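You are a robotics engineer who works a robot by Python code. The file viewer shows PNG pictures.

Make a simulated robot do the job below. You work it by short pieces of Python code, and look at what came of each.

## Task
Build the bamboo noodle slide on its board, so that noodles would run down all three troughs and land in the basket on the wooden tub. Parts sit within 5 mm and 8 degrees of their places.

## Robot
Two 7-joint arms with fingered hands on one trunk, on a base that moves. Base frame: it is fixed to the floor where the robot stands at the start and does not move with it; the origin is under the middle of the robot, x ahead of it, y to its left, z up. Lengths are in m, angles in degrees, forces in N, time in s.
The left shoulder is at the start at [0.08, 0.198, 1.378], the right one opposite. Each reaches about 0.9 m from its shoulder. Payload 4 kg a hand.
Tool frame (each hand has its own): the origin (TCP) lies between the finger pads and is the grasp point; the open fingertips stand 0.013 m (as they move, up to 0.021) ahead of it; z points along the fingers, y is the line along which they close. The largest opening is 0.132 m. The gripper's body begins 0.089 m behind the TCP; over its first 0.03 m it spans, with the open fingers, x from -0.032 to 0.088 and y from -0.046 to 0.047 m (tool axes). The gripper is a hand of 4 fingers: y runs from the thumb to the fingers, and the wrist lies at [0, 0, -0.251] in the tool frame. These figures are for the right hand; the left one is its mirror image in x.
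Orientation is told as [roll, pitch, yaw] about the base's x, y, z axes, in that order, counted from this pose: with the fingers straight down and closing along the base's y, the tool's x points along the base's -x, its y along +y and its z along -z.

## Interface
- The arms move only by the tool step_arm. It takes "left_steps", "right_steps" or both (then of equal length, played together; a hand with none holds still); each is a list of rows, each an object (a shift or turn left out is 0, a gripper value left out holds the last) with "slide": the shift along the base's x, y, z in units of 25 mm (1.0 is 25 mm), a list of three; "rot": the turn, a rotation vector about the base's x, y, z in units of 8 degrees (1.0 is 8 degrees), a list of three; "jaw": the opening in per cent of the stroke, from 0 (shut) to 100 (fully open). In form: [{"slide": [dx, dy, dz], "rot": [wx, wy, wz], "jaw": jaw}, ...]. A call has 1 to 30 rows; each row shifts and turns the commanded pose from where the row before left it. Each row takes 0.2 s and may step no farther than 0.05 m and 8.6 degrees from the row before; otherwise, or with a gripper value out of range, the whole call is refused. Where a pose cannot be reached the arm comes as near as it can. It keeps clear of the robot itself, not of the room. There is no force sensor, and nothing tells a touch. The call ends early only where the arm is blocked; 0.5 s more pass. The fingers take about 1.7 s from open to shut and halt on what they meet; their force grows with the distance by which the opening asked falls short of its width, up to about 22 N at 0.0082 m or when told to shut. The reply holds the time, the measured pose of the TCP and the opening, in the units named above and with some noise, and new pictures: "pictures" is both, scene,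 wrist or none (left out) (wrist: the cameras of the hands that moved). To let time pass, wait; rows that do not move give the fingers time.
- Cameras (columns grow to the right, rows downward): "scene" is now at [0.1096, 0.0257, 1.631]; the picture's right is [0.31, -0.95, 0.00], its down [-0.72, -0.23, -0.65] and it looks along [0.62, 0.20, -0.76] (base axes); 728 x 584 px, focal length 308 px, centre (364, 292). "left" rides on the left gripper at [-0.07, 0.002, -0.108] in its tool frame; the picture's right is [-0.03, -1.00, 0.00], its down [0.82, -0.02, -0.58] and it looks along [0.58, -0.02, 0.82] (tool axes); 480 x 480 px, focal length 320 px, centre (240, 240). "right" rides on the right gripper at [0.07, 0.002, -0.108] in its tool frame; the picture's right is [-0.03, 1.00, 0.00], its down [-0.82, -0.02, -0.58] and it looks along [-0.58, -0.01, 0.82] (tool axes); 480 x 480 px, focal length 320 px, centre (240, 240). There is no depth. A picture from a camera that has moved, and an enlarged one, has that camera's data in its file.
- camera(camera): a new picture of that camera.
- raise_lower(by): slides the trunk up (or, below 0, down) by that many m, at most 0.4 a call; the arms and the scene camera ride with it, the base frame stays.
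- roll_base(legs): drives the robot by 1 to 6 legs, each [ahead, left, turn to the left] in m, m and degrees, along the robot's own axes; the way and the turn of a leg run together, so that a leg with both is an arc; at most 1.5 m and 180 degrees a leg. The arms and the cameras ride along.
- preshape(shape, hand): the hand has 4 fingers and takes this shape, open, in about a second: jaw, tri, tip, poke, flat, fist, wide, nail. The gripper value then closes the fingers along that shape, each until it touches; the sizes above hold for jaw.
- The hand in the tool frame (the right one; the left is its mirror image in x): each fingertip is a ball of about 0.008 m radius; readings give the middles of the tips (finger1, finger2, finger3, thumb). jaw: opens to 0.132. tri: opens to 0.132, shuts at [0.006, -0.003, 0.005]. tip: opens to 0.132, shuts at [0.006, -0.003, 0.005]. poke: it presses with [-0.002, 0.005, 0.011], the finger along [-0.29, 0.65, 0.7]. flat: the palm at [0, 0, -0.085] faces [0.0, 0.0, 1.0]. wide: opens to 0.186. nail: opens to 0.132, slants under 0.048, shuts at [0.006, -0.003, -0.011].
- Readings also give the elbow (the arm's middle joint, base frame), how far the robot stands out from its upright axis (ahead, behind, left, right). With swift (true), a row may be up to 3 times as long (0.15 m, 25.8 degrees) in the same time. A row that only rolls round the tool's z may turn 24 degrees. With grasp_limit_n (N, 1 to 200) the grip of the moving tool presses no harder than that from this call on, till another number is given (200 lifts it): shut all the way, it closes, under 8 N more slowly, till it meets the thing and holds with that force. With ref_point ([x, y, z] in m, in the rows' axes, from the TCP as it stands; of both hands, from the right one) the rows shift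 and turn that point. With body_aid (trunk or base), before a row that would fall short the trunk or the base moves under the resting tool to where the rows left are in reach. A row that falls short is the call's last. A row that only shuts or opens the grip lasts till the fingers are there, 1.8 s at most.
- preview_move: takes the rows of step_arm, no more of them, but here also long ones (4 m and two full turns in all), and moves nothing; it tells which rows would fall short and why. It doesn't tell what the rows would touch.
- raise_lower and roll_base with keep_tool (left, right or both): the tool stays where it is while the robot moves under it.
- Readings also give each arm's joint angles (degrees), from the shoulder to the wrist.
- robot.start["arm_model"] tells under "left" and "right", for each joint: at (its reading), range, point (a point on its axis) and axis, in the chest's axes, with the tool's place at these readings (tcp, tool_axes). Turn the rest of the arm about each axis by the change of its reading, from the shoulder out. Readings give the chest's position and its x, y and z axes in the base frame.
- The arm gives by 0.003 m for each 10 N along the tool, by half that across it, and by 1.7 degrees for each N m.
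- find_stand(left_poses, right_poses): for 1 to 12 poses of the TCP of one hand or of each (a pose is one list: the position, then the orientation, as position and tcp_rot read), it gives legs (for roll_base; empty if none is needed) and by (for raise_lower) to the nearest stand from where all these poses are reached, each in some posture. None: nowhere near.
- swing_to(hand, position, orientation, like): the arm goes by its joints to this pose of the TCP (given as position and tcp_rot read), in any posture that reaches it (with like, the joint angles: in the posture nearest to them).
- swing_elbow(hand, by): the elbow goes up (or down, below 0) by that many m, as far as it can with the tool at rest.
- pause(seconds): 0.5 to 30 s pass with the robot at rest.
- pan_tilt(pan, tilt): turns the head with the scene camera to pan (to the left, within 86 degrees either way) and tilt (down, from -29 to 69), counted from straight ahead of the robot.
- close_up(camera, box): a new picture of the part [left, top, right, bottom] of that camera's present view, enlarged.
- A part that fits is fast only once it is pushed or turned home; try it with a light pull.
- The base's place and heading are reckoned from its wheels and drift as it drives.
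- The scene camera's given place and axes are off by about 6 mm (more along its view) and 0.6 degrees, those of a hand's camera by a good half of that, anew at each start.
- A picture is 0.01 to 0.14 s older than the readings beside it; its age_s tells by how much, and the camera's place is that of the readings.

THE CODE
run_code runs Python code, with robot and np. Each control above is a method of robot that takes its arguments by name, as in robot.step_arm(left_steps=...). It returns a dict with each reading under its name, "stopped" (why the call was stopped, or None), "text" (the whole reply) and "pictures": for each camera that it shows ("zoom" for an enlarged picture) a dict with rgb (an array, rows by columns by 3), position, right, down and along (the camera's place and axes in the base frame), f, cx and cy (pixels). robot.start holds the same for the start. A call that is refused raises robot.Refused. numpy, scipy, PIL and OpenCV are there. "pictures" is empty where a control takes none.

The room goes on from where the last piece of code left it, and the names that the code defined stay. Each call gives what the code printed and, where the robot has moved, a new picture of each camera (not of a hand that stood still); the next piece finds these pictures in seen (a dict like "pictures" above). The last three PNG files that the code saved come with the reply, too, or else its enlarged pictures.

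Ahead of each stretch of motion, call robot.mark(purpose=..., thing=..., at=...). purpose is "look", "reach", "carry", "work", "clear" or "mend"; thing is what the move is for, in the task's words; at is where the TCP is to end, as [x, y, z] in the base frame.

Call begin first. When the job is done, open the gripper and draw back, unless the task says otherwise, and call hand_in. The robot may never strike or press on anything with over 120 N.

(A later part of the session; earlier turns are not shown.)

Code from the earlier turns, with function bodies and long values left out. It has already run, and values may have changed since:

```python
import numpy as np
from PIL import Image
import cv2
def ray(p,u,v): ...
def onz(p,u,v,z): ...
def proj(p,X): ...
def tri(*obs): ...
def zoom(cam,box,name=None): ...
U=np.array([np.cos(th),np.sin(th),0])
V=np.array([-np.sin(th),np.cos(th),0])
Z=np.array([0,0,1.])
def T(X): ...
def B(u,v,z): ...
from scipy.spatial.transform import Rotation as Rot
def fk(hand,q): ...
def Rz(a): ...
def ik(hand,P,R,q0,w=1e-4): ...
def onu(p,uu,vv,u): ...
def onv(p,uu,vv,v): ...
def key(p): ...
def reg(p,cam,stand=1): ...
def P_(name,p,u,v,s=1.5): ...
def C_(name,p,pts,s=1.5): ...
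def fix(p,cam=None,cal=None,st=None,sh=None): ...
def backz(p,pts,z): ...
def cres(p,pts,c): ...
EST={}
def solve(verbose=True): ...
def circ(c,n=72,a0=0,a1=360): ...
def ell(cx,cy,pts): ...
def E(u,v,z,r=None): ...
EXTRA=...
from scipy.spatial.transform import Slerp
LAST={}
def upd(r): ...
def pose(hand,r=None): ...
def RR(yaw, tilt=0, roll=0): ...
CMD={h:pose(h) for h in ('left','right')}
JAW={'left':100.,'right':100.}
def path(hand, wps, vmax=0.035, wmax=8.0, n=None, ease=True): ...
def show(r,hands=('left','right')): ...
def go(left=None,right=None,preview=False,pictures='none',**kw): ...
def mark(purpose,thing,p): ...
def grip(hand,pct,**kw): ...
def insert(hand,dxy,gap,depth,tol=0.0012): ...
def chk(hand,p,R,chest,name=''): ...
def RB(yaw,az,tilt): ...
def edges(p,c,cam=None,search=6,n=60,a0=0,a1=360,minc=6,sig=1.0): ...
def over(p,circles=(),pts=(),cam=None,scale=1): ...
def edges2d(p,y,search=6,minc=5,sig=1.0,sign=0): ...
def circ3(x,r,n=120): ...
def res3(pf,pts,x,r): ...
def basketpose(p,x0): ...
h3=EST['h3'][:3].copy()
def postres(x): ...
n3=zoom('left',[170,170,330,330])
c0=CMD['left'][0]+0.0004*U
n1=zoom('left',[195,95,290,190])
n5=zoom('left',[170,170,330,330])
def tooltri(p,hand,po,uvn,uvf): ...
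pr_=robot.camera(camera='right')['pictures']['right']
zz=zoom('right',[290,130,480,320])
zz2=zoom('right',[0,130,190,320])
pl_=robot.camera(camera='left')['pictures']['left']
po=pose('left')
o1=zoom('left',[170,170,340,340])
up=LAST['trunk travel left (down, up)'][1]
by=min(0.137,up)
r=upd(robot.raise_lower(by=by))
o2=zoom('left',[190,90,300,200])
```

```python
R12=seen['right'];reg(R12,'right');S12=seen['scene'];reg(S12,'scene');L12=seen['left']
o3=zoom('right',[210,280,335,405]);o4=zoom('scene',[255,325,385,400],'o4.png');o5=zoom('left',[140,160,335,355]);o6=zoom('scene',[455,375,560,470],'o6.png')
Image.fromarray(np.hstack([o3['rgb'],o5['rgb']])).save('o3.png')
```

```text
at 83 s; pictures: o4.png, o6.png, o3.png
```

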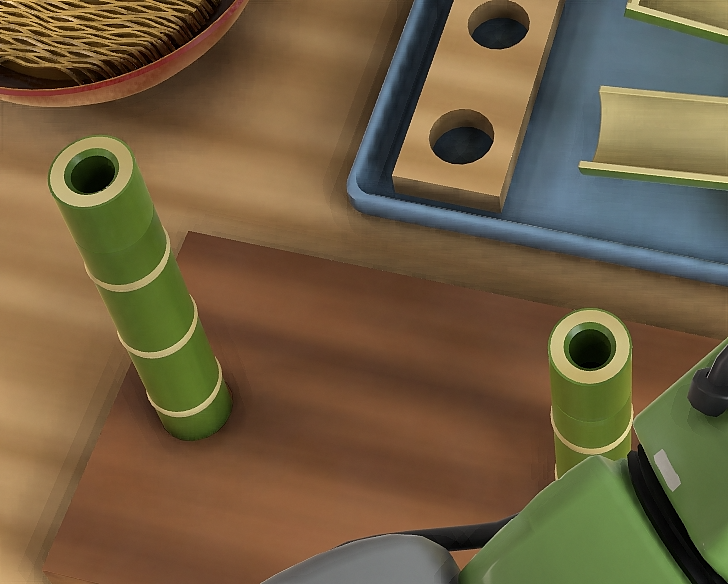

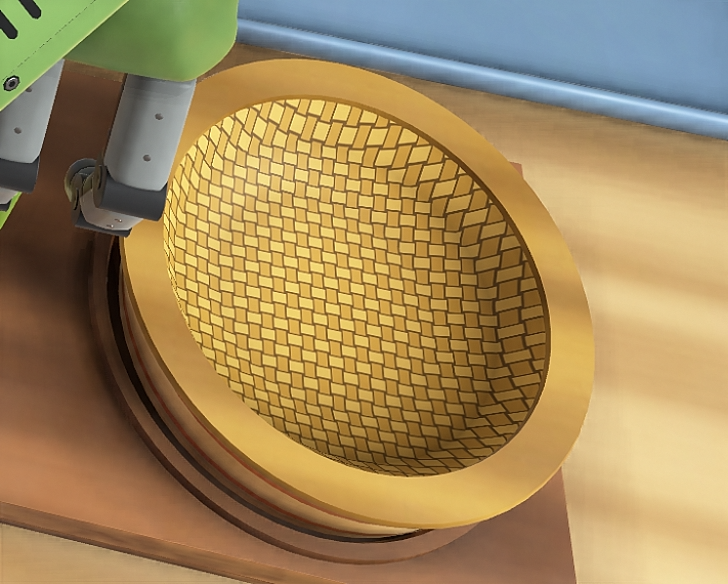

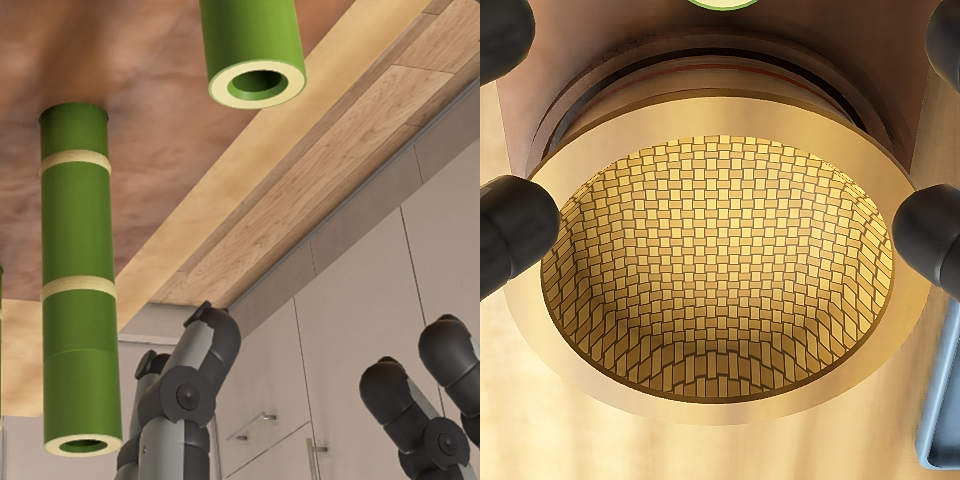

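```python
reg(o5,'left')
EST['qC']=E(.653,-.184,.972,.0168);EST['qA']=E(.65,.216,1.096,.0168);EST['bask2']=E(.654,-.33,.94,.0857)
C_('qC',o1,[(67,324),(105,243),(235,197),(360,240),(398,320),(355,397),(232,440),(112,400)],2)
C_('qC',o2,np.array([(578,210),(612,127),(694,92),(776,126),(811,207),(777,290),(694,324),(612,291)])-[480,0],1.5)
C_('qC',o3,[(208,88),(255,58),(307,81),(260,110)]);C_('qB',o3,[(43,447),(82,434),(123,443),(84,457)])
C_('qB',o4,[(548,346),(590,308),(633,346),(590,384)]);C_('qA',o4,[(48,179),(98,135),(135,165),(85,209)])
C_('bask2',o6,[(215,70),(300,58),(400,82),(490,140),(560,235),(595,355),(575,445),(520,502),(430,525),(330,500),(230,435),(160,345),(125,250)],2.5)
C_('bask2',o5,np.array([(560,147),(630,110),(725,96),(820,113),(890,158),(930,290),(880,365),(800,412),(720,425),(630,406),(550,355),(505,290)])-[480,0],2)
EXTRA.append(lambda e:[(e['qC'][3]-e['pA'][3])/1e-4,(e['qA'][3]-e['pA'][3])/1e-4,(e['qA'][2]-e['pA'][2]+0.0007)/7e-4,(e['bask2'][3]-e['bask'][3])/3e-4])
TN=['tn_cf','tn_cn','tn_of','tn_on','tm_cf','tm_cn','tm_of','tm_on','tf_cf','tf_cn','tf_of']
solve(['qA','qB','qC','h1','h2','h3','bask2','tub3','ring']+TN)
```

```text
pt prk_fr ('scene', 1) [-6.   1.1]
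  cir h1 ('scene', 1) 2.9
  cir tub3 ('right', 1) 2.1
  cir tub3 ('right', 1) 1.9
cost 154.4 stand {0: array([ 0.0013, -0.0003,  0.0004])}
scene [ 1.2 -1.9  0.4] [-0.16 -0.18 -0.09]
left [0.5 1.9 3.1] [ 0.01 -0.11 -0.09]
right [0.1 0.8 0.6] [-0.01  0.46 -0.24]
tf_cf [ 1.0148 -0.173   0.9492] [] sd [0.8 0.6 1.7]
tf_cn [ 0.9628 -0.1732  0.9498] [] sd [0.8 0.6 1.7]
tf_of [1.0095 0.0629 0.915 ] [] sd [3.7 2.4 4.7]
tm_cf [0.9325 0.056  0.9518] [] sd [3.1 2.  4.2]
tm_cn [0.8821 0.0548 0.9501] [] sd [0.7 0.6 1.8]
tm_of [ 0.9365 -0.1814  0.9125] [] sd [0.7 0.6 1.7]
tm_on [ 0.8844 -0.1815  0.9127] [] sd [0.9 1.6 1.9]
tn_cf [ 0.8581 -0.1741  0.9502] [] sd [0.7 0.6 1.7]
tn_cn [ 0.8066 -0.1743  0.9508] [] sd [0.6 0.5 1.6]
tn_of [0.855  0.0623 0.9136] [] sd [2.6 1.8 4.3]
tn_on [0.8047 0.0617 0.9121] [] sd [2.2 1.6 4.1]
bask2 [ 0.6571 -0.3294  0.9397] [0.0854] sd [0.9 0.9 2.2 0.3]
h1 [0.6503 0.2167 0.8821] [0.0178] sd [0.4 0.5 1.6 0.1]
h2 [0.6517 0.0167 0.8821] [0.0178] sd [0.4 0.4 1.6 0.1]
h3 [ 0.6531 -0.1832  0.882 ] [0.0178] sd [0.4 0.4 1.6 0.1]
qA [0.6505 0.2179 1.0966] [0.0169] sd [1.  1.1 1.7 0.1]
qB [0.652  0.0178 1.0347] [0.0169] sd [0.6 0.7 1.6 0.1]
qC [ 0.6541 -0.1839  0.9727] [0.017] sd [0.5 0.5 1.5 0.1]
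ring [ 0.6538 -0.3288  0.8889] [0.0785] sd [0.8 0.7 1.7 0.3]
tub3 [ 0.6542 -0.3301  0.935 ] [0.0802] sd [0.7 0.6 1.7 0.3]
at 83 s; pictures: none, as the robot has not moved
```

```python
o7=zoom('right',[235,95,425,285])
ims=[];obs=[]
for p in (o5,o6,o7):
    pf=fix(p);e=edges2d(p,proj(pf,circ(EST['bask2'],90)),search=7,minc=3);obs.append(e)
    im=over(p,[EST['ring'],np.r_[EST['ring'][:3],0.0845]],e)
    for q in proj(pf,circ(np.r_[EST['ring'][:2],EST['bask2'][2:]],120)): cv2.circle(im,(int(q[0]),int(q[1])),1,(255,0,0),-1)
    ims.append(im)
Image.fromarray(cv2.resize(np.hstack([ims[0],ims[2]]),None,fx=1.6,fy=1.6,interpolation=cv2.INTER_CUBIC)).save('o1.png');Image.fromarray(ims[1]).save('o2.png')
```

```text
at 83 s; pictures: o1.png, o2.png
```

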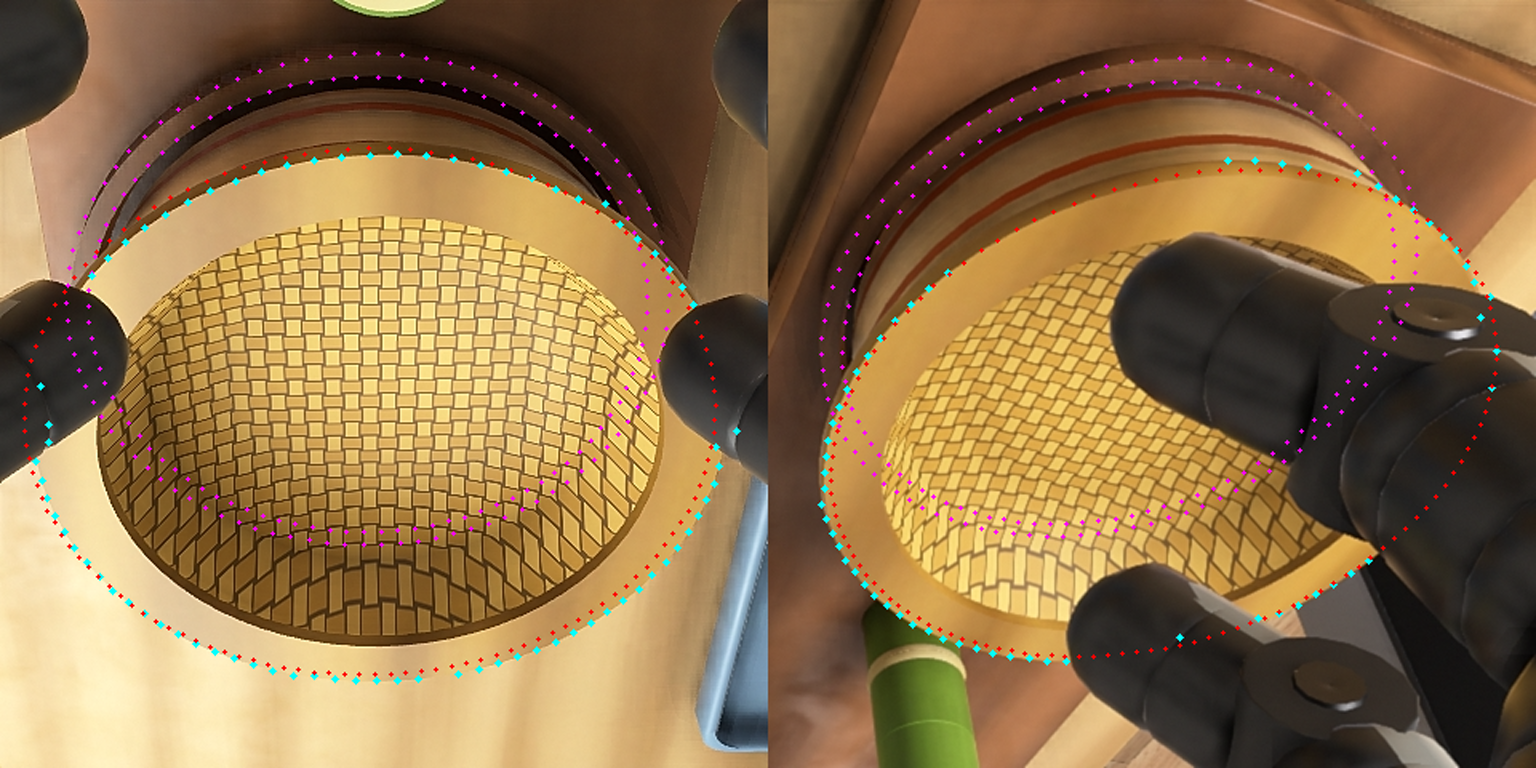

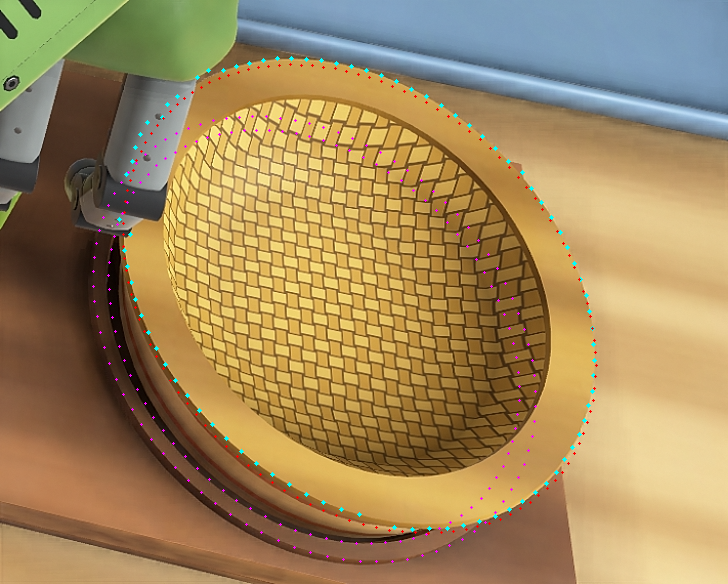

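```python
def trough_grasp(closed,opn,s,tilt,depth=0.010):
    mid=(closed+opn)/2;e=(closed-opn)/np.linalg.norm(closed-opn)
    sg=-1 if e@V<0 else 1
    xax=-sg*e*(-1)  # placeholder, replaced below
    xt=e*np.sign(e@(-V))          # tool x points to -v (yaw 90)
    zt=-Z-(-Z@xt)*xt;zt/=np.linalg.norm(zt)
    zt=Rot.from_rotvec(xt*np.radians(tilt)).as_matrix()@zt
    R=np.c_[xt,np.cross(zt,xt),zt]
    return mid+s*e+(depth-0.005)*zt,R
cn=(EST['tn_cf']+EST['tn_cn'])/2;on=(EST['tn_of']+EST['tn_on'])/2
gN,RN=trough_grasp(cn,on,0.025,4)
print(T(gN),T(RN[:,2]),np.degrees(Rot.from_matrix(RN@RR(90,4,-9).T).as_rotvec()))
offL=B(-0.001,-0.001,0.0015)
hov=gN-0.045*RN[:,2]-offL
wp=[(B(0.76,-0.125,1.045),RR(90,3,-5),45),(hov,RN,45)]
r_=go(left=wp,preview=True)
mark('reach','front trough',gN)
if 'every row' in r_['text']: r=go(left=wp)
```

```text
[ 0.8317 -0.0816  0.9307] [ 0.0714 -0.1562 -0.9851] [-0.0469 -0.0198  0.6016]
8 rows: every row is in reach
left fingertips at the last pose, as now bent (base frame): [[0.754, 0.25, 0.966], [0.768, 0.217, 0.971], [0.835, 0.247, 0.976], [0.821, 0.28, 0.97]]
left uvz [ 0.8283 -0.0747  0.9744] err mm [-1.2 -1.1  0.9] deg [-0.1  0.4  0.3] gap 0.0587 q [-12.2, 11.7, 44.5, 45.2, 148.5, 116.6, -19.4] elbow [0.51 0.06 1.2 ]
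t 85.0 chest [0.2498, 0.0197, 1.4276] stopped None
at 85 s; pictures: scene, left
```

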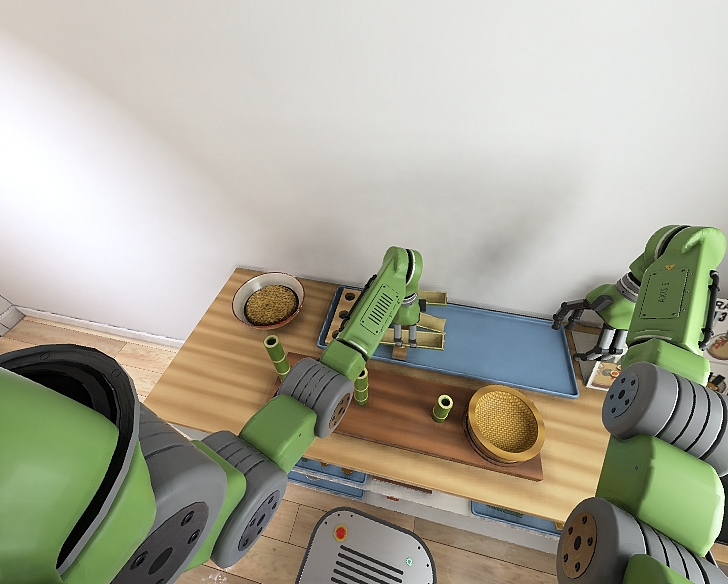

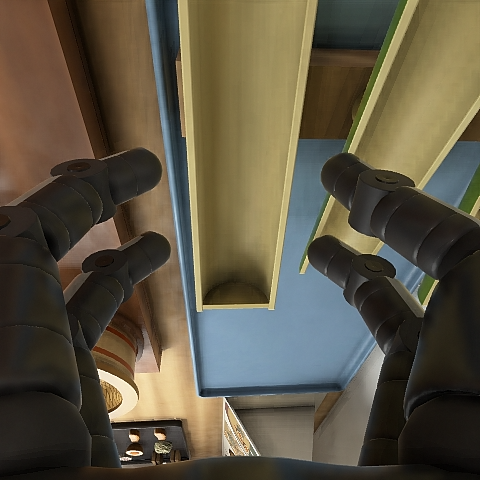

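```python
TL=0.2392;TW=0.0259;SL=np.radians(9.0)
def tframe(closed,opn,roll=0):
    e=(closed-opn)/np.linalg.norm(closed-opn);z=Z-(Z@e)*e;z/=np.linalg.norm(z)
    return (closed+opn)/2,np.c_[e,np.cross(z,e),z]
def tpts(F,X): return F[0]+np.atleast_2d(X)@F[1].T
PEG=np.array([-np.sin(SL),0,-np.cos(SL)])
def peg(F,d): return tpts(F,np.array([0,0,-TW])+PEG*d)[0]
def tover(p,F,cam=None,scale=1,pts=(),pegs=()):
    im=over(p,[],pts,cam,scale);pf=fix(p,cam);xs=np.linspace(-TL/2,TL/2,60)
    X=np.r_[np.c_[xs,0*xs+TW,0*xs],np.c_[xs,0*xs-TW,0*xs]]
    W=tpts(F,X);ok=(W-pf['position'])@pf['along']>0.01
    for q in proj(pf,W[ok]):
        if np.abs(q).max()<5000: cv2.circle(im,(int(q[0]*scale),int(q[1]*scale)),1,(255,0,255),-1)
    for d in pegs:
        q=proj(pf,peg(F,d));cv2.drawMarker(im,(int(q[0]*scale),int(q[1]*scale)),(255,0,0),cv2.MARKER_CROSS,9,1)
    return im
FN=tframe(cn,on);L13=seen['left'];reg(L13,'left')
p1=zoom('left',[175,215,315,355])
Image.fromarray(np.hstack([tover(L13,FN),tover(p1,FN)])).save('o1.png')
print(T(peg(FN,0)),T(peg(FN,0.04)))
p2=zoom('scene',[355,290,460,375],'p2.png');reg(p2,'scene')
p3=zoom('scene',[415,380,475,435],'p3.png')
```

```text
[ 0.8311 -0.0602  0.9061] [ 0.8311 -0.0602  0.8661]
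at 85 s; pictures: o1.png, p2.png, p3.png
```

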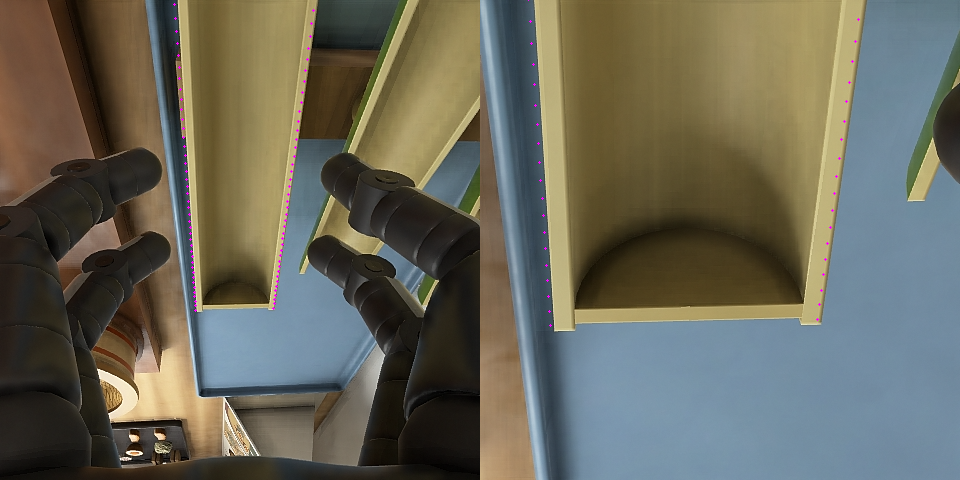

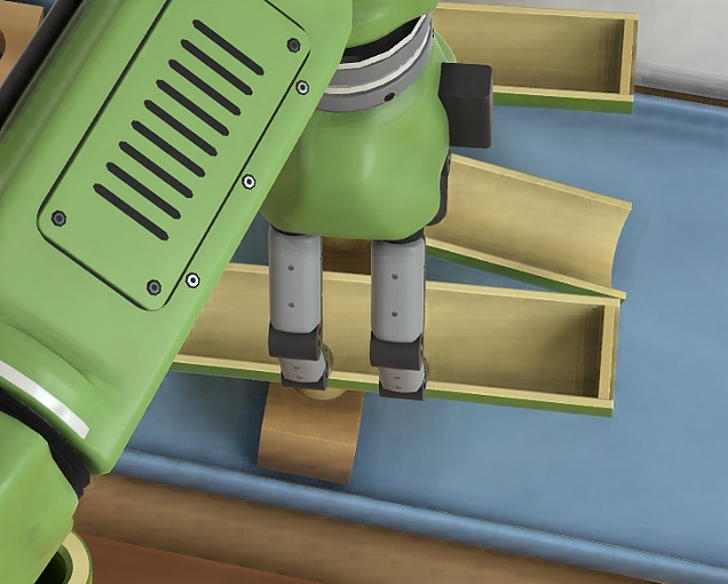

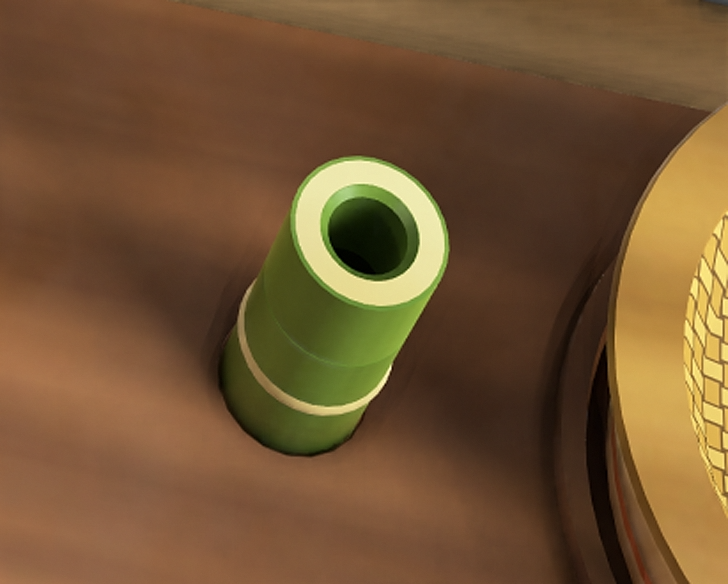

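```python
C_('qC',p3,[(290,222),(360,155),(450,243),(378,310),(305,178),(430,293)],2)
for n,u,v in [('tn_cn',554-480,331),('tn_cf',822-480,325),('tm_on',907-480,201)]: P_(n,p1,u,v,2)
tg=gN+0.001*U
off=pose('left')[0]-CMD['left'][0]
r=go(left=[(tg-off*0.8,RN)],vmax=0.014)
p4=zoom('left',[150,215,330,395]);pbef=robot.camera(camera='left')['pictures']['left'];poseN0=pose('left')
r=grip('left',0,grasp_limit_n=16);print(r['left_fingertips']);show(r,['left'])
p5=zoom('left',[150,215,330,395])
Image.fromarray(np.hstack([p4['rgb'],p5['rgb']])).save('o1.png')
p6=zoom('scene',[355,290,460,375],'p2.png')
```

```text
left uvz [ 0.8328 -0.081   0.9328] err mm [-0.8 -0.3  2.8] deg [0.  0.1 0.4] gap 0.0587 q [-12.8, 15.2, 36.9, 43.1, 153.0, 107.4, -15.0] elbow [0.52 0.05 1.19]
t 86.5 chest [0.2498, 0.0195, 1.4276] stopped None
grip 0.0436 t 87.6 [ 0.8326 -0.0818  0.9314] None
[[-0.0184, 0.0297, 0.0047], [0.018, 0.0315, 0.0047], [0.0183, -0.0292, 0.0052], [-0.0175, -0.0285, 0.0055]]
left uvz [ 0.8326 -0.0818  0.9314] err mm [-1.1 -1.1  1.4] deg [0.  0.1 0.4] gap 0.0436 q [-12.8, 15.2, 36.8, 43.1, 153.1, 107.3, -14.9] elbow [0.52 0.05 1.19]
t 87.6 chest [0.2499, 0.0196, 1.4275] stopped None
at 88 s; pictures: scene, left, o1.png, p2.png
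```

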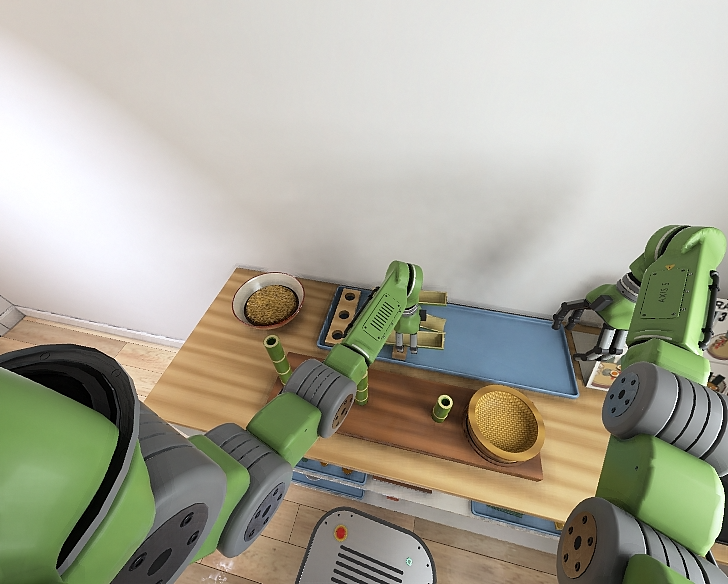

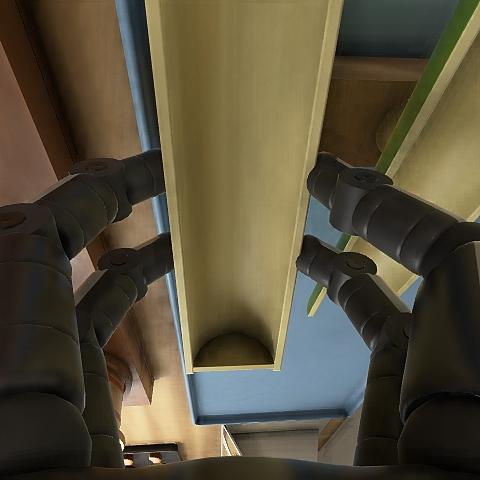

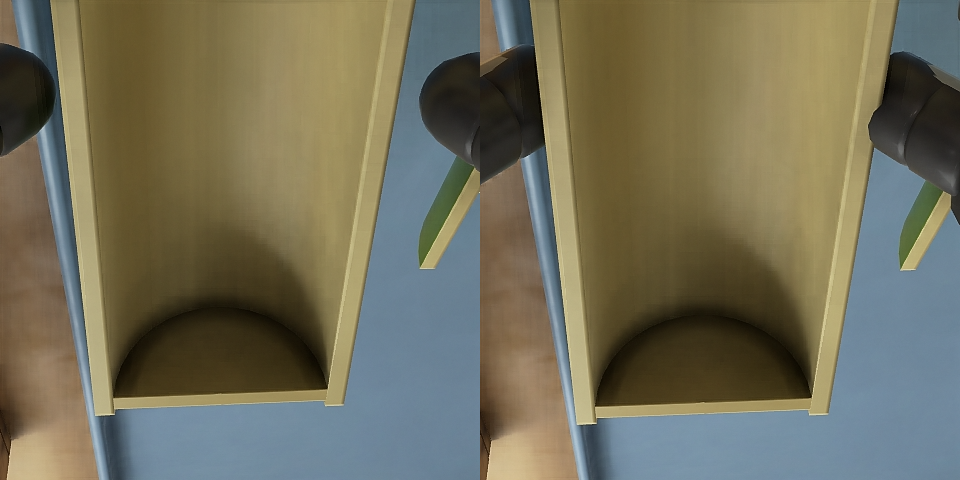

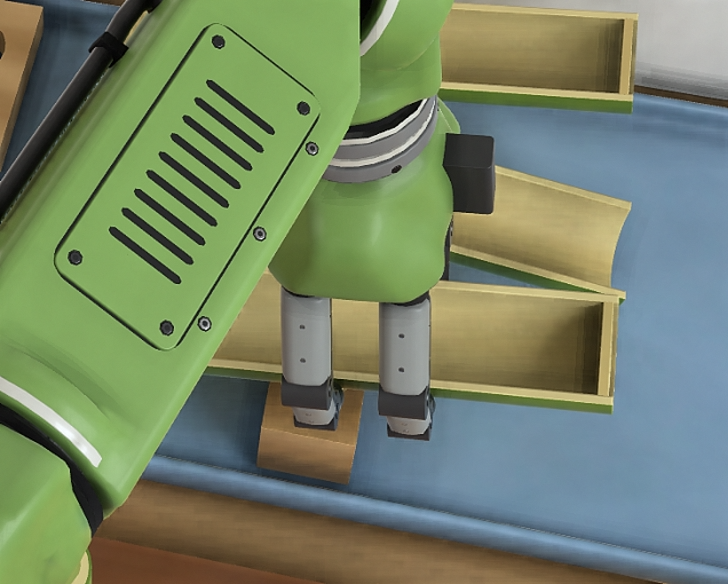

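```python
pgrip=robot.camera(camera='left')['pictures']['left'];poseN=pose('left')
FN=(FN[0]+0.001*U,FN[1]);qC=EST['qC'][:3].copy()
pg=peg(FN,0.0);rel=poseN[0]-pg;Rc=CMD['left'][1];c0=CMD['left'][0]
fin=np.r_[qC[:2]+(Rz(180)@rel)[:2],1.054]
print(T(rel),T(fin))
wp=[(c0+[0,0,0.022],None),(c0+[0,0,0.05],None),(B(0.828,-0.10,1.025),Rz(10)@Rc),(B(0.80,-0.135,1.055),Rz(70)@Rc),(B(0.725,-0.165,1.062),Rz(135)@Rc),(fin-B(-0.001,-0.001,0.002),Rz(180)@Rc)]
def sweep(hand,wp,F,**kw):
    rows,_,_=path(hand,wp,**kw);P,R=CMD[hand];P0,R0_=pose(hand)
    xs=np.linspace(-TL/2,TL/2,13);a=np.linspace(0,np.pi,7)
    X=np.array([[x,TW*np.cos(t),-TW*np.sin(t)] for x in xs for t in a]);W=np.r_[tpts(F,X),[peg(F,d) for d in (0.02,0.045)]]
    Lh=(W-P0)@R0_;out=[]
    for row in rows:
        P=P+np.array(row['slide'])*0.025;R=Rot.from_rotvec(np.radians(np.array(row['rot'])*8)).as_matrix()@R
        out.append(P+Lh@R.T)
    return out
def postclear(Ws,names=('qA','qB','qC')):
    for n in names:
        c=EST[n];d=[np.sqrt(np.maximum(np.linalg.norm(W[:,:2]-c[:2],axis=1)-0.018,0)**2+np.maximum(W[:,2]-c[2],0)**2).min() for W in Ws];print(n,'min clearance',round(min(d),3),'at row',int(np.argmin(d)),'of',len(d))
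postclear(sweep('left',wp,FN,vmax=0.022))
r_=go(left=wp,preview=True,vmax=0.022)
```

```text
[ 0.0005 -0.0217  0.0253] [ 0.6537 -0.1623  1.054 ]
qA min clearance 0.201 at row 3 of 27
qB min clearance 0.05 at row 10 of 27
qC min clearance 0.009 at row 26 of 27
27 rows: every row is in reach
left fingertips at the last pose, as now bent (base frame): [[0.7, 0.097, 1.045], [0.687, 0.131, 1.05], [0.632, 0.106, 1.054], [0.646, 0.074, 1.049]]
at 88 s; pictures: scene
```

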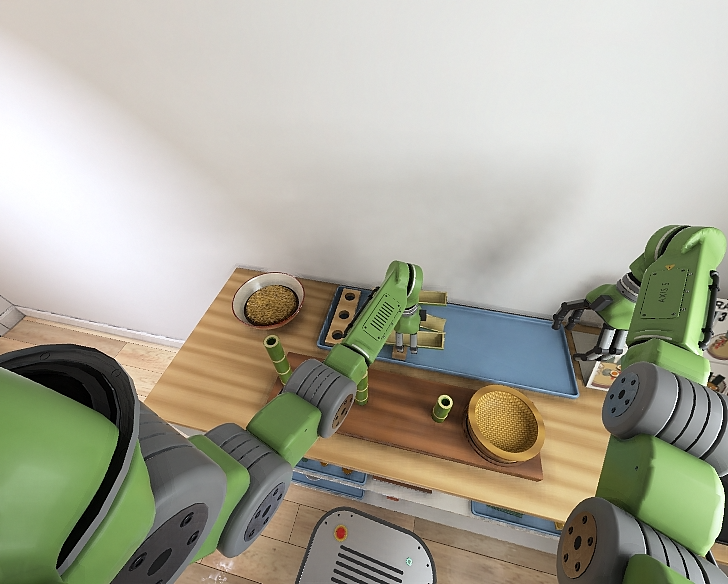

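```python
mark('carry','lowest trough',np.r_[fin[:2],1.012])
r=go(left=wp,vmax=0.022);print(r['left_fingertips'])
q1=zoom('left',[150,215,330,395]);Image.fromarray(np.hstack([p5['rgb'],q1['rgb']])).save('o1.png')
q2=zoom('right',[225,265,335,375],'q2.png');q3=zoom('scene',[395,365,525,450],'q3.png')
```

```text
left uvz [ 0.6558 -0.1634  1.0548] err mm [ 1.1 -2.1  2.8] deg [ 0.2 -0.2  0.2] gap 0.0428 q [-37.9, -2.5, 71.4, 40.2, 101.8, 163.4, 148.5] elbow [0.45 0.   1.24]
t 93.4 chest [0.2495, 0.0185, 1.4325] stopped None
[[-0.0184, 0.0297, 0.0047], [0.0185, 0.03, 0.0042], [0.0177, -0.0277, 0.0047], [-0.0183, -0.0278, 0.0049]]
at 93 s; pictures: scene, left, o1.png, q2.png, q3.png
```

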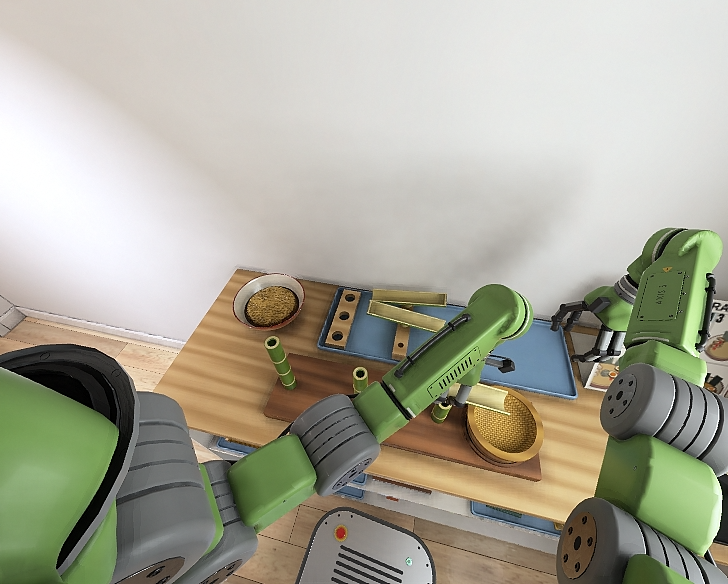

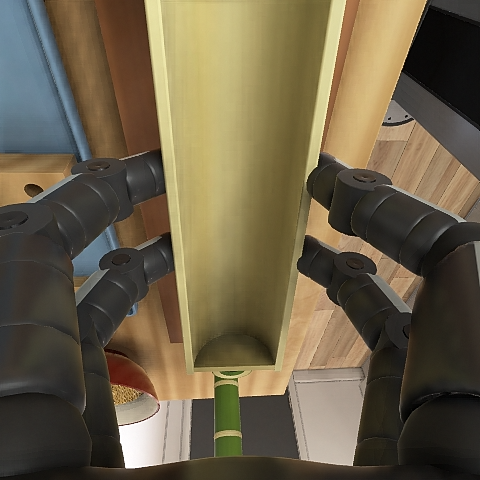

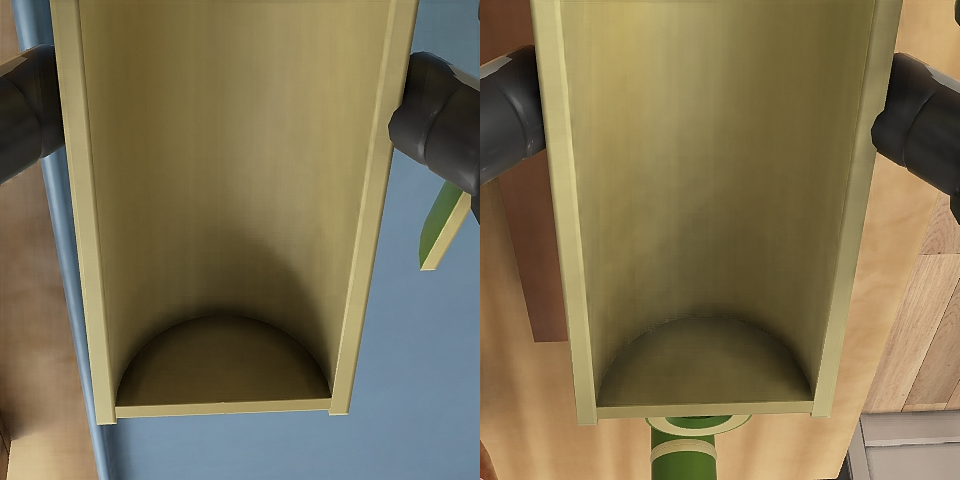

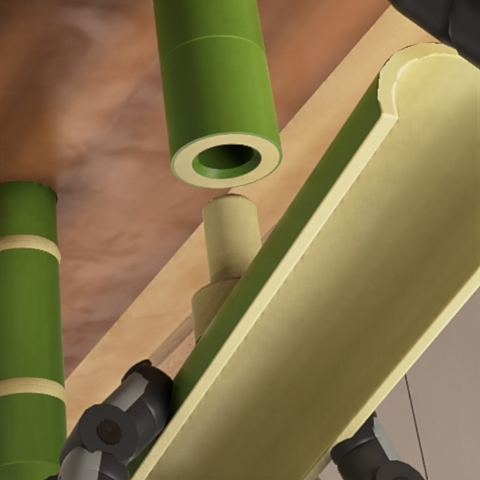

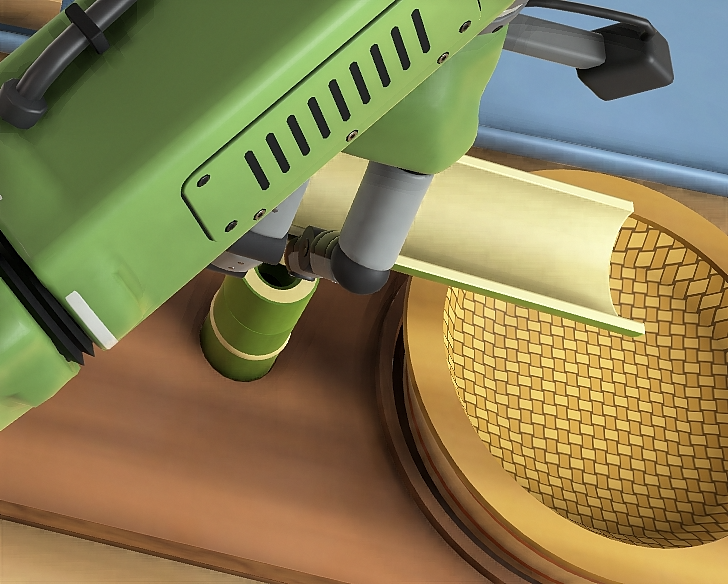

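```python
def carry(F,p_from,p_to):
    Q=p_to[1]@p_from[1].T;return p_to[0]+Q@(F[0]-p_from[0]),Q@F[1]
reg(q1,'left');reg(q2,'right');reg(q3,'scene')
Fp=carry(FN,poseN,pose('left'))
print('pred peg',T(peg(Fp,0.011)),T(peg(Fp,0.04)),'post',T(qC))
a=tover(q2,Fp,scale=1.6,pegs=(0.011,0.03,0.035,0.04));
for q in proj(fix(q2),circ(EST['qC'],40)): cv2.circle(a,(int(q[0]*1.6),int(q[1]*1.6)),1,(0,255,255),-1)
Image.fromarray(np.hstack([a,tover(q1,Fp,scale=1.6)])).save('o1.png');Image.fromarray(tover(q3,Fp,pegs=(0.011,0.04))).save('o2.png')
```

```text
pred peg [ 0.6562 -0.1849  1.0184] [ 0.6563 -0.1848  0.9894] post [ 0.6541 -0.1839  0.9727]
at 93 s; pictures: o1.png, o2.png
```

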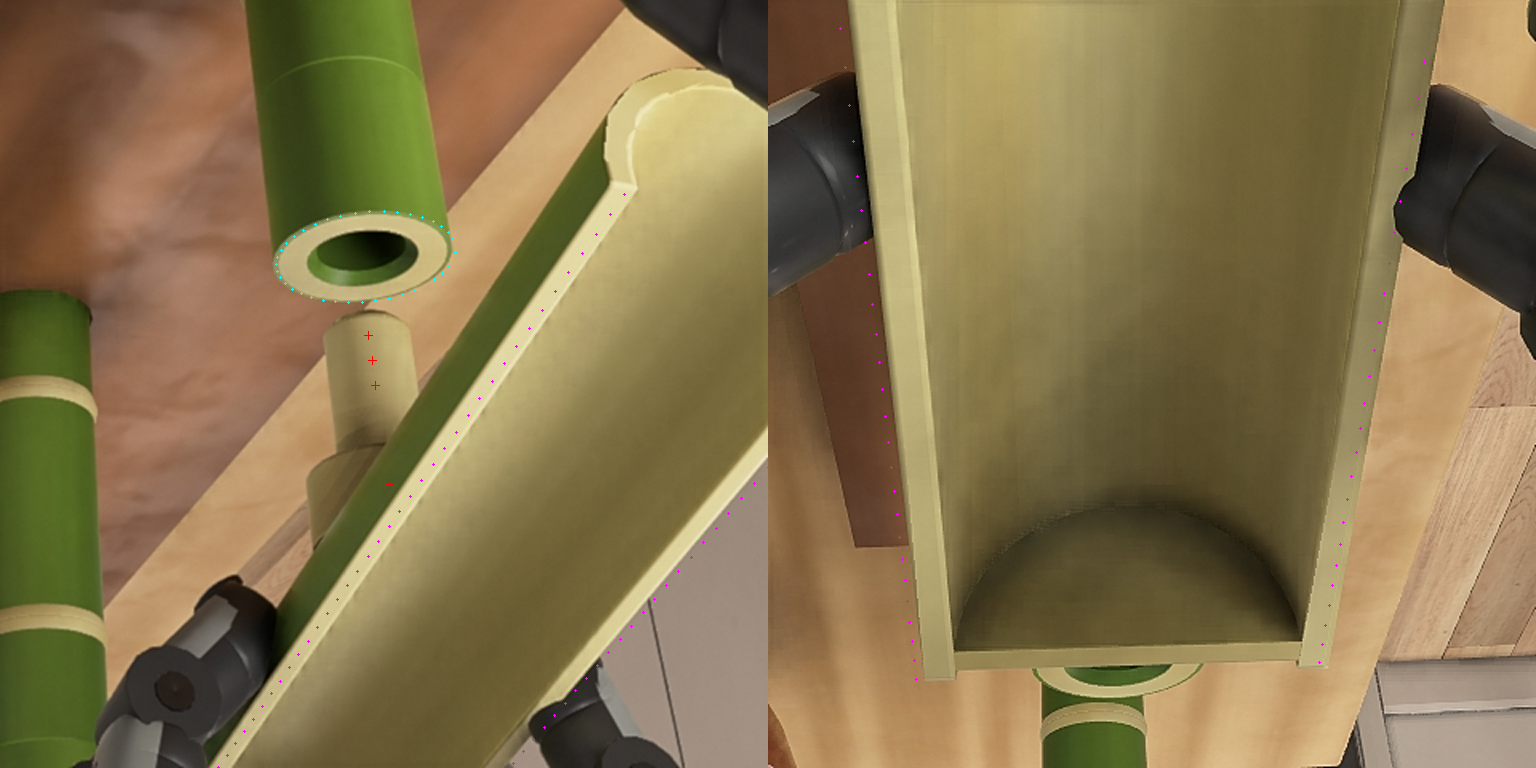

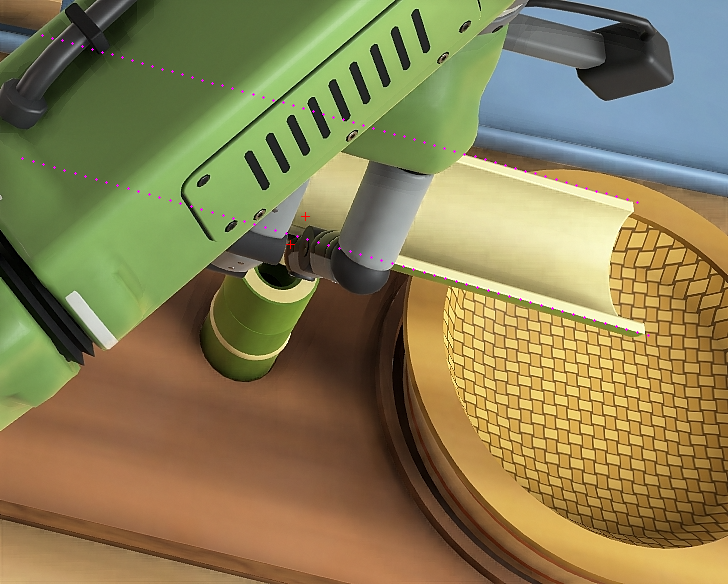

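```python
pm0=pose('left');want=pm0[0]+B(-0.0017,0.0004,0)
r=go(left=[(CMD['left'][0]+B(-0.0012,0.0002,-0.013),None)],n=3)
err=want-pose('left')[0];err[2]=0;print('xy err',T(err))
q2=zoom('right',[245,275,315,345],'q2.png');Fp=carry(FN,poseN,pose('left'));print(T(peg(Fp,0.04)))
```

```text
left uvz [ 0.6531 -0.1631  1.042 ] err mm [-0.4 -2.   3. ] deg [0.  0.  0.1] gap 0.0428 q [-38.0, -2.2, 67.4, 43.4, 103.2, 162.0, 149.8] elbow [0.45 0.   1.23]
t 94.4 chest [0.2497, 0.0185, 1.4325] stopped None
xy err [0.001  0.0001 0.    ]
[ 0.6533 -0.1846  0.9767]
at 94 s; pictures: scene, left, q2.png
```

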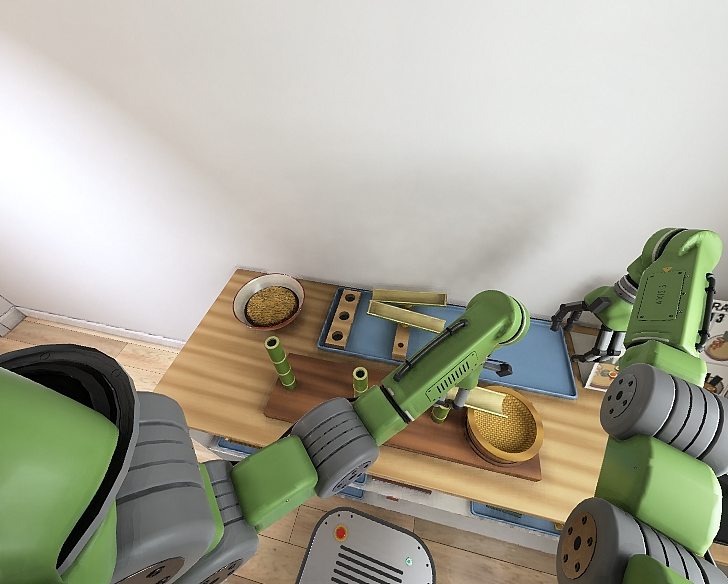

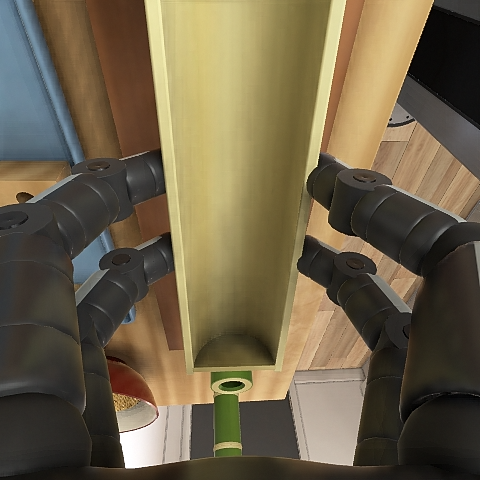

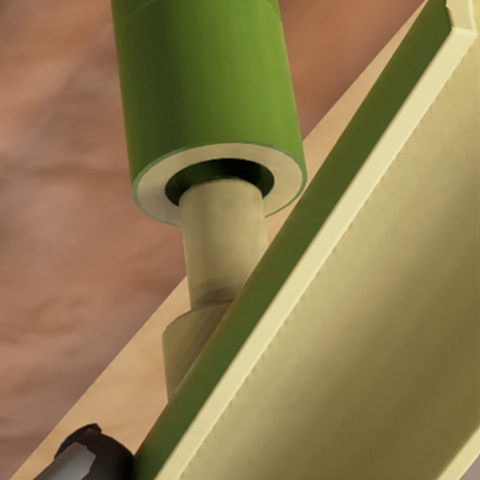

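```python
r=go(left=[(CMD['left'][0]+B(0.0005,0.0003,-0.034),None)],vmax=0.008);print(r['left_fingertips'])
q2=zoom('right',[245,275,315,345],'q2.png');q4=zoom('left',[150,215,330,395]);Image.fromarray(np.hstack([q1['rgb'],q4['rgb']])).save('o1.png')
Fp=carry(FN,poseN,pose('left'));print(T(peg(Fp,0.0115)))
```

```text
left uvz [ 0.6518 -0.1622  1.0103] err mm [-2.2 -1.5  5.3] deg [-0.  -0.2  0.2] gap 0.0432 q [-37.9, -0.1, 56.5, 51.0, 107.7, 157.1, 154.3] elbow [0.45 0.   1.2 ]
t 95.9 chest [0.248, 0.0189, 1.4341] stopped None
[[-0.0184, 0.0297, 0.0047], [0.0185, 0.03, 0.0042], [0.0177, -0.0277, 0.0047], [-0.0183, -0.0278, 0.0049]]
[ 0.6522 -0.1839  0.9735]
at 96 s; pictures: scene, left, q2.png, o1.png
```

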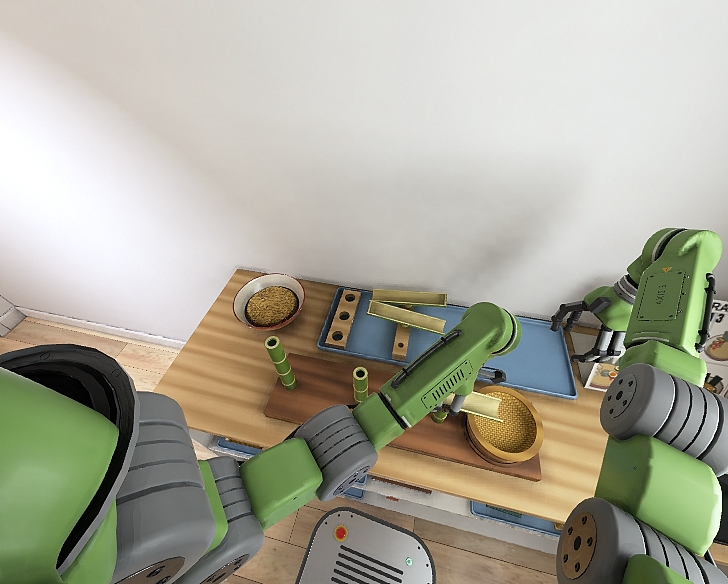

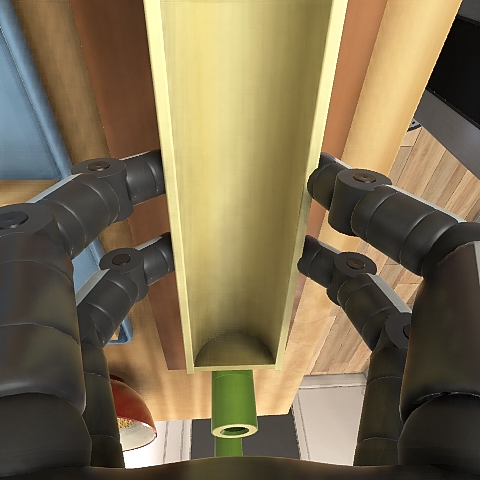

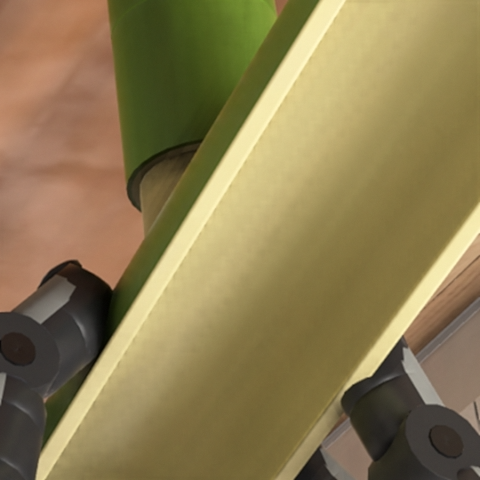

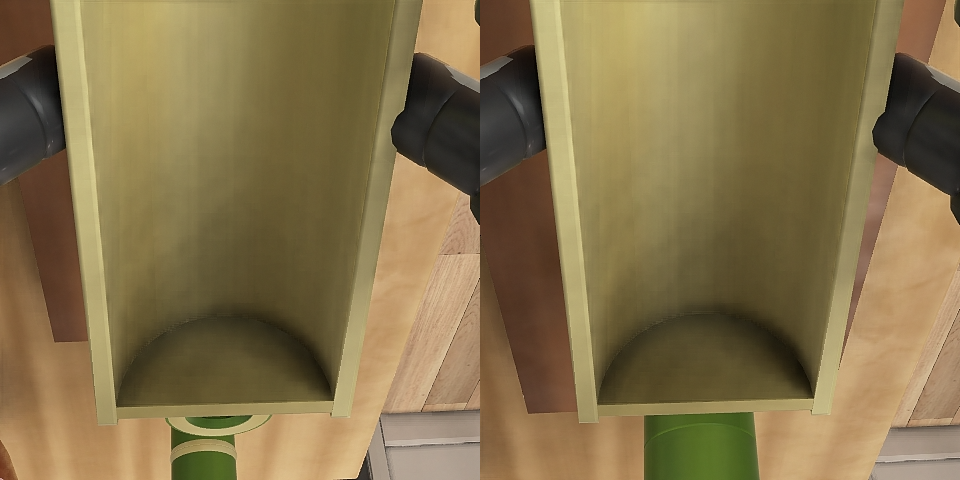

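```python
mark('clear','lowest trough',B(0.66,-0.16,1.055))
r=upd(robot.step_arm(left_steps=[{'slide':[0,0,0.08],'jaw':50.},{'jaw':50.},{'jaw':50.}]));JAW['left']=50.;CMD['left']=(CMD['left'][0]+[0,0,0.002],CMD['left'][1]);show(r,['left'])
cm=B(0.9082,0.0552,0.9505);om=(EST['tm_of']+EST['tm_on'])/2+0.0003*U
FM=tframe(cm,om);print(T(peg(FM,0)),np.linalg.norm(cm-om))
gM,RM=trough_grasp(cm,om,0.02,9,depth=0.0115);RM=RM@Rz(180)
print(T(gM),T(RM[:,2]),T(RM[:,0]))
c0=CMD['left'][0];Rc=CMD['left'][1]
hov=gM-0.04*RM[:,2]-B(-0.001,-0.001,0.002)
wp=[(c0+[0,0,0.035],None),(B(0.72,-0.135,1.06),Slerp([0,1],Rot.from_matrix([Rc,RM]))(0.35).as_matrix(),47),(B(0.84,-0.07,1.025),RM,45),(hov,RM,45)]
r_=go(left=wp+[(gM,RM)],preview=True)
chk('left',gM,RM,1.43,'pick');chk('left',np.r_[EST['qB'][:2],1.115]+0.017*V,RM,1.43,'place')
```

```text
left uvz [ 0.6534 -0.1617  1.0095] err mm [-0.6 -1.   2.5] deg [-0.1 -0.  -0. ] gap 0.0617 q [-37.9, -0.3, 56.7, 50.9, 107.6, 157.2, 154.2] elbow [0.45 0.01 1.2 ]
t 97.0 chest [0.2485, 0.0195, 1.4321] stopped None
[ 0.9094 -0.059   0.906 ] 0.23969388086166538
[ 0.9103 -0.0424  0.9284] [ 0.1548  0.1577 -0.9753] [-0.0106  0.9874  0.158 ]
12 rows: every row is in reach
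left fingertips at the last pose, as now bent (base frame): [[0.9, 0.308, 0.929], [0.886, 0.341, 0.935], [0.815, 0.312, 0.923], [0.828, 0.279, 0.917]]
pick left [ 0.91  -0.042  0.928] 1.43 err 0.0000 len 0.628 [-15.  49.  -3.  41. 138.  98. 171.] elbow [0.59 0.02 1.23]
place left [0.652 0.035 1.115] 1.43 err 0.0000 len 0.312 [-18. -45.  92.  76.  93. 163. 122.] elbow [0.36 0.1  1.22]
at 97 s; pictures: scene, left
```

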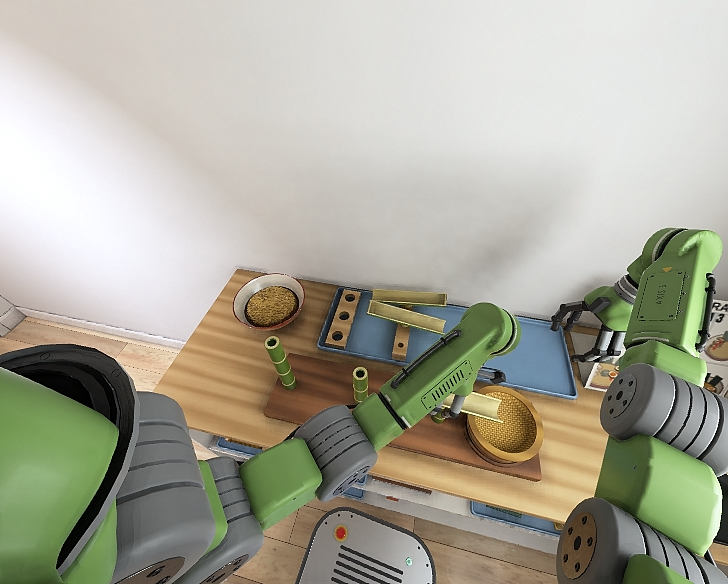

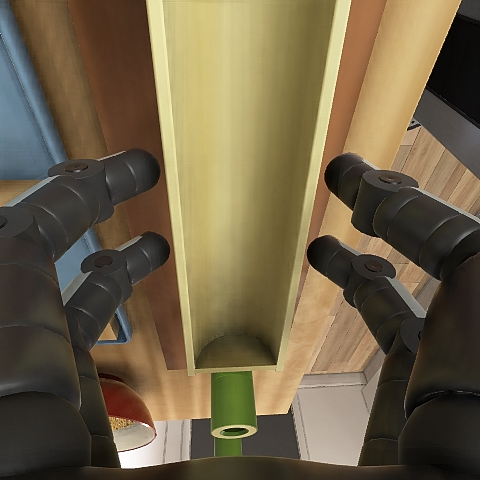

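```python
mark('reach','middle trough',gM)
r=go(left=wp)
L14=robot.camera(camera='left')['pictures']['left'];reg(L14,'left')
p1=zoom('left',[160,215,320,375])
Image.fromarray(np.hstack([tover(L14,FM),tover(p1,FM)])).save('o1.png')
t1=zoom('scene',[375,355,555,470],'t1.png');reg(t1,'scene')
```

```text
left uvz [ 0.9053 -0.0486  0.969 ] err mm [ 0.3 -1.   3.6] deg [0.  0.2 0. ] gap 0.0599 q [-15.7, 38.3, 16.7, 38.2, 134.5, 106.7, 166.6] elbow [0.57 0.02 1.24]
t 99.7 chest [0.2502, 0.0195, 1.4324] stopped None
at 100 s; pictures: scene, left, o1.png, t1.png
```

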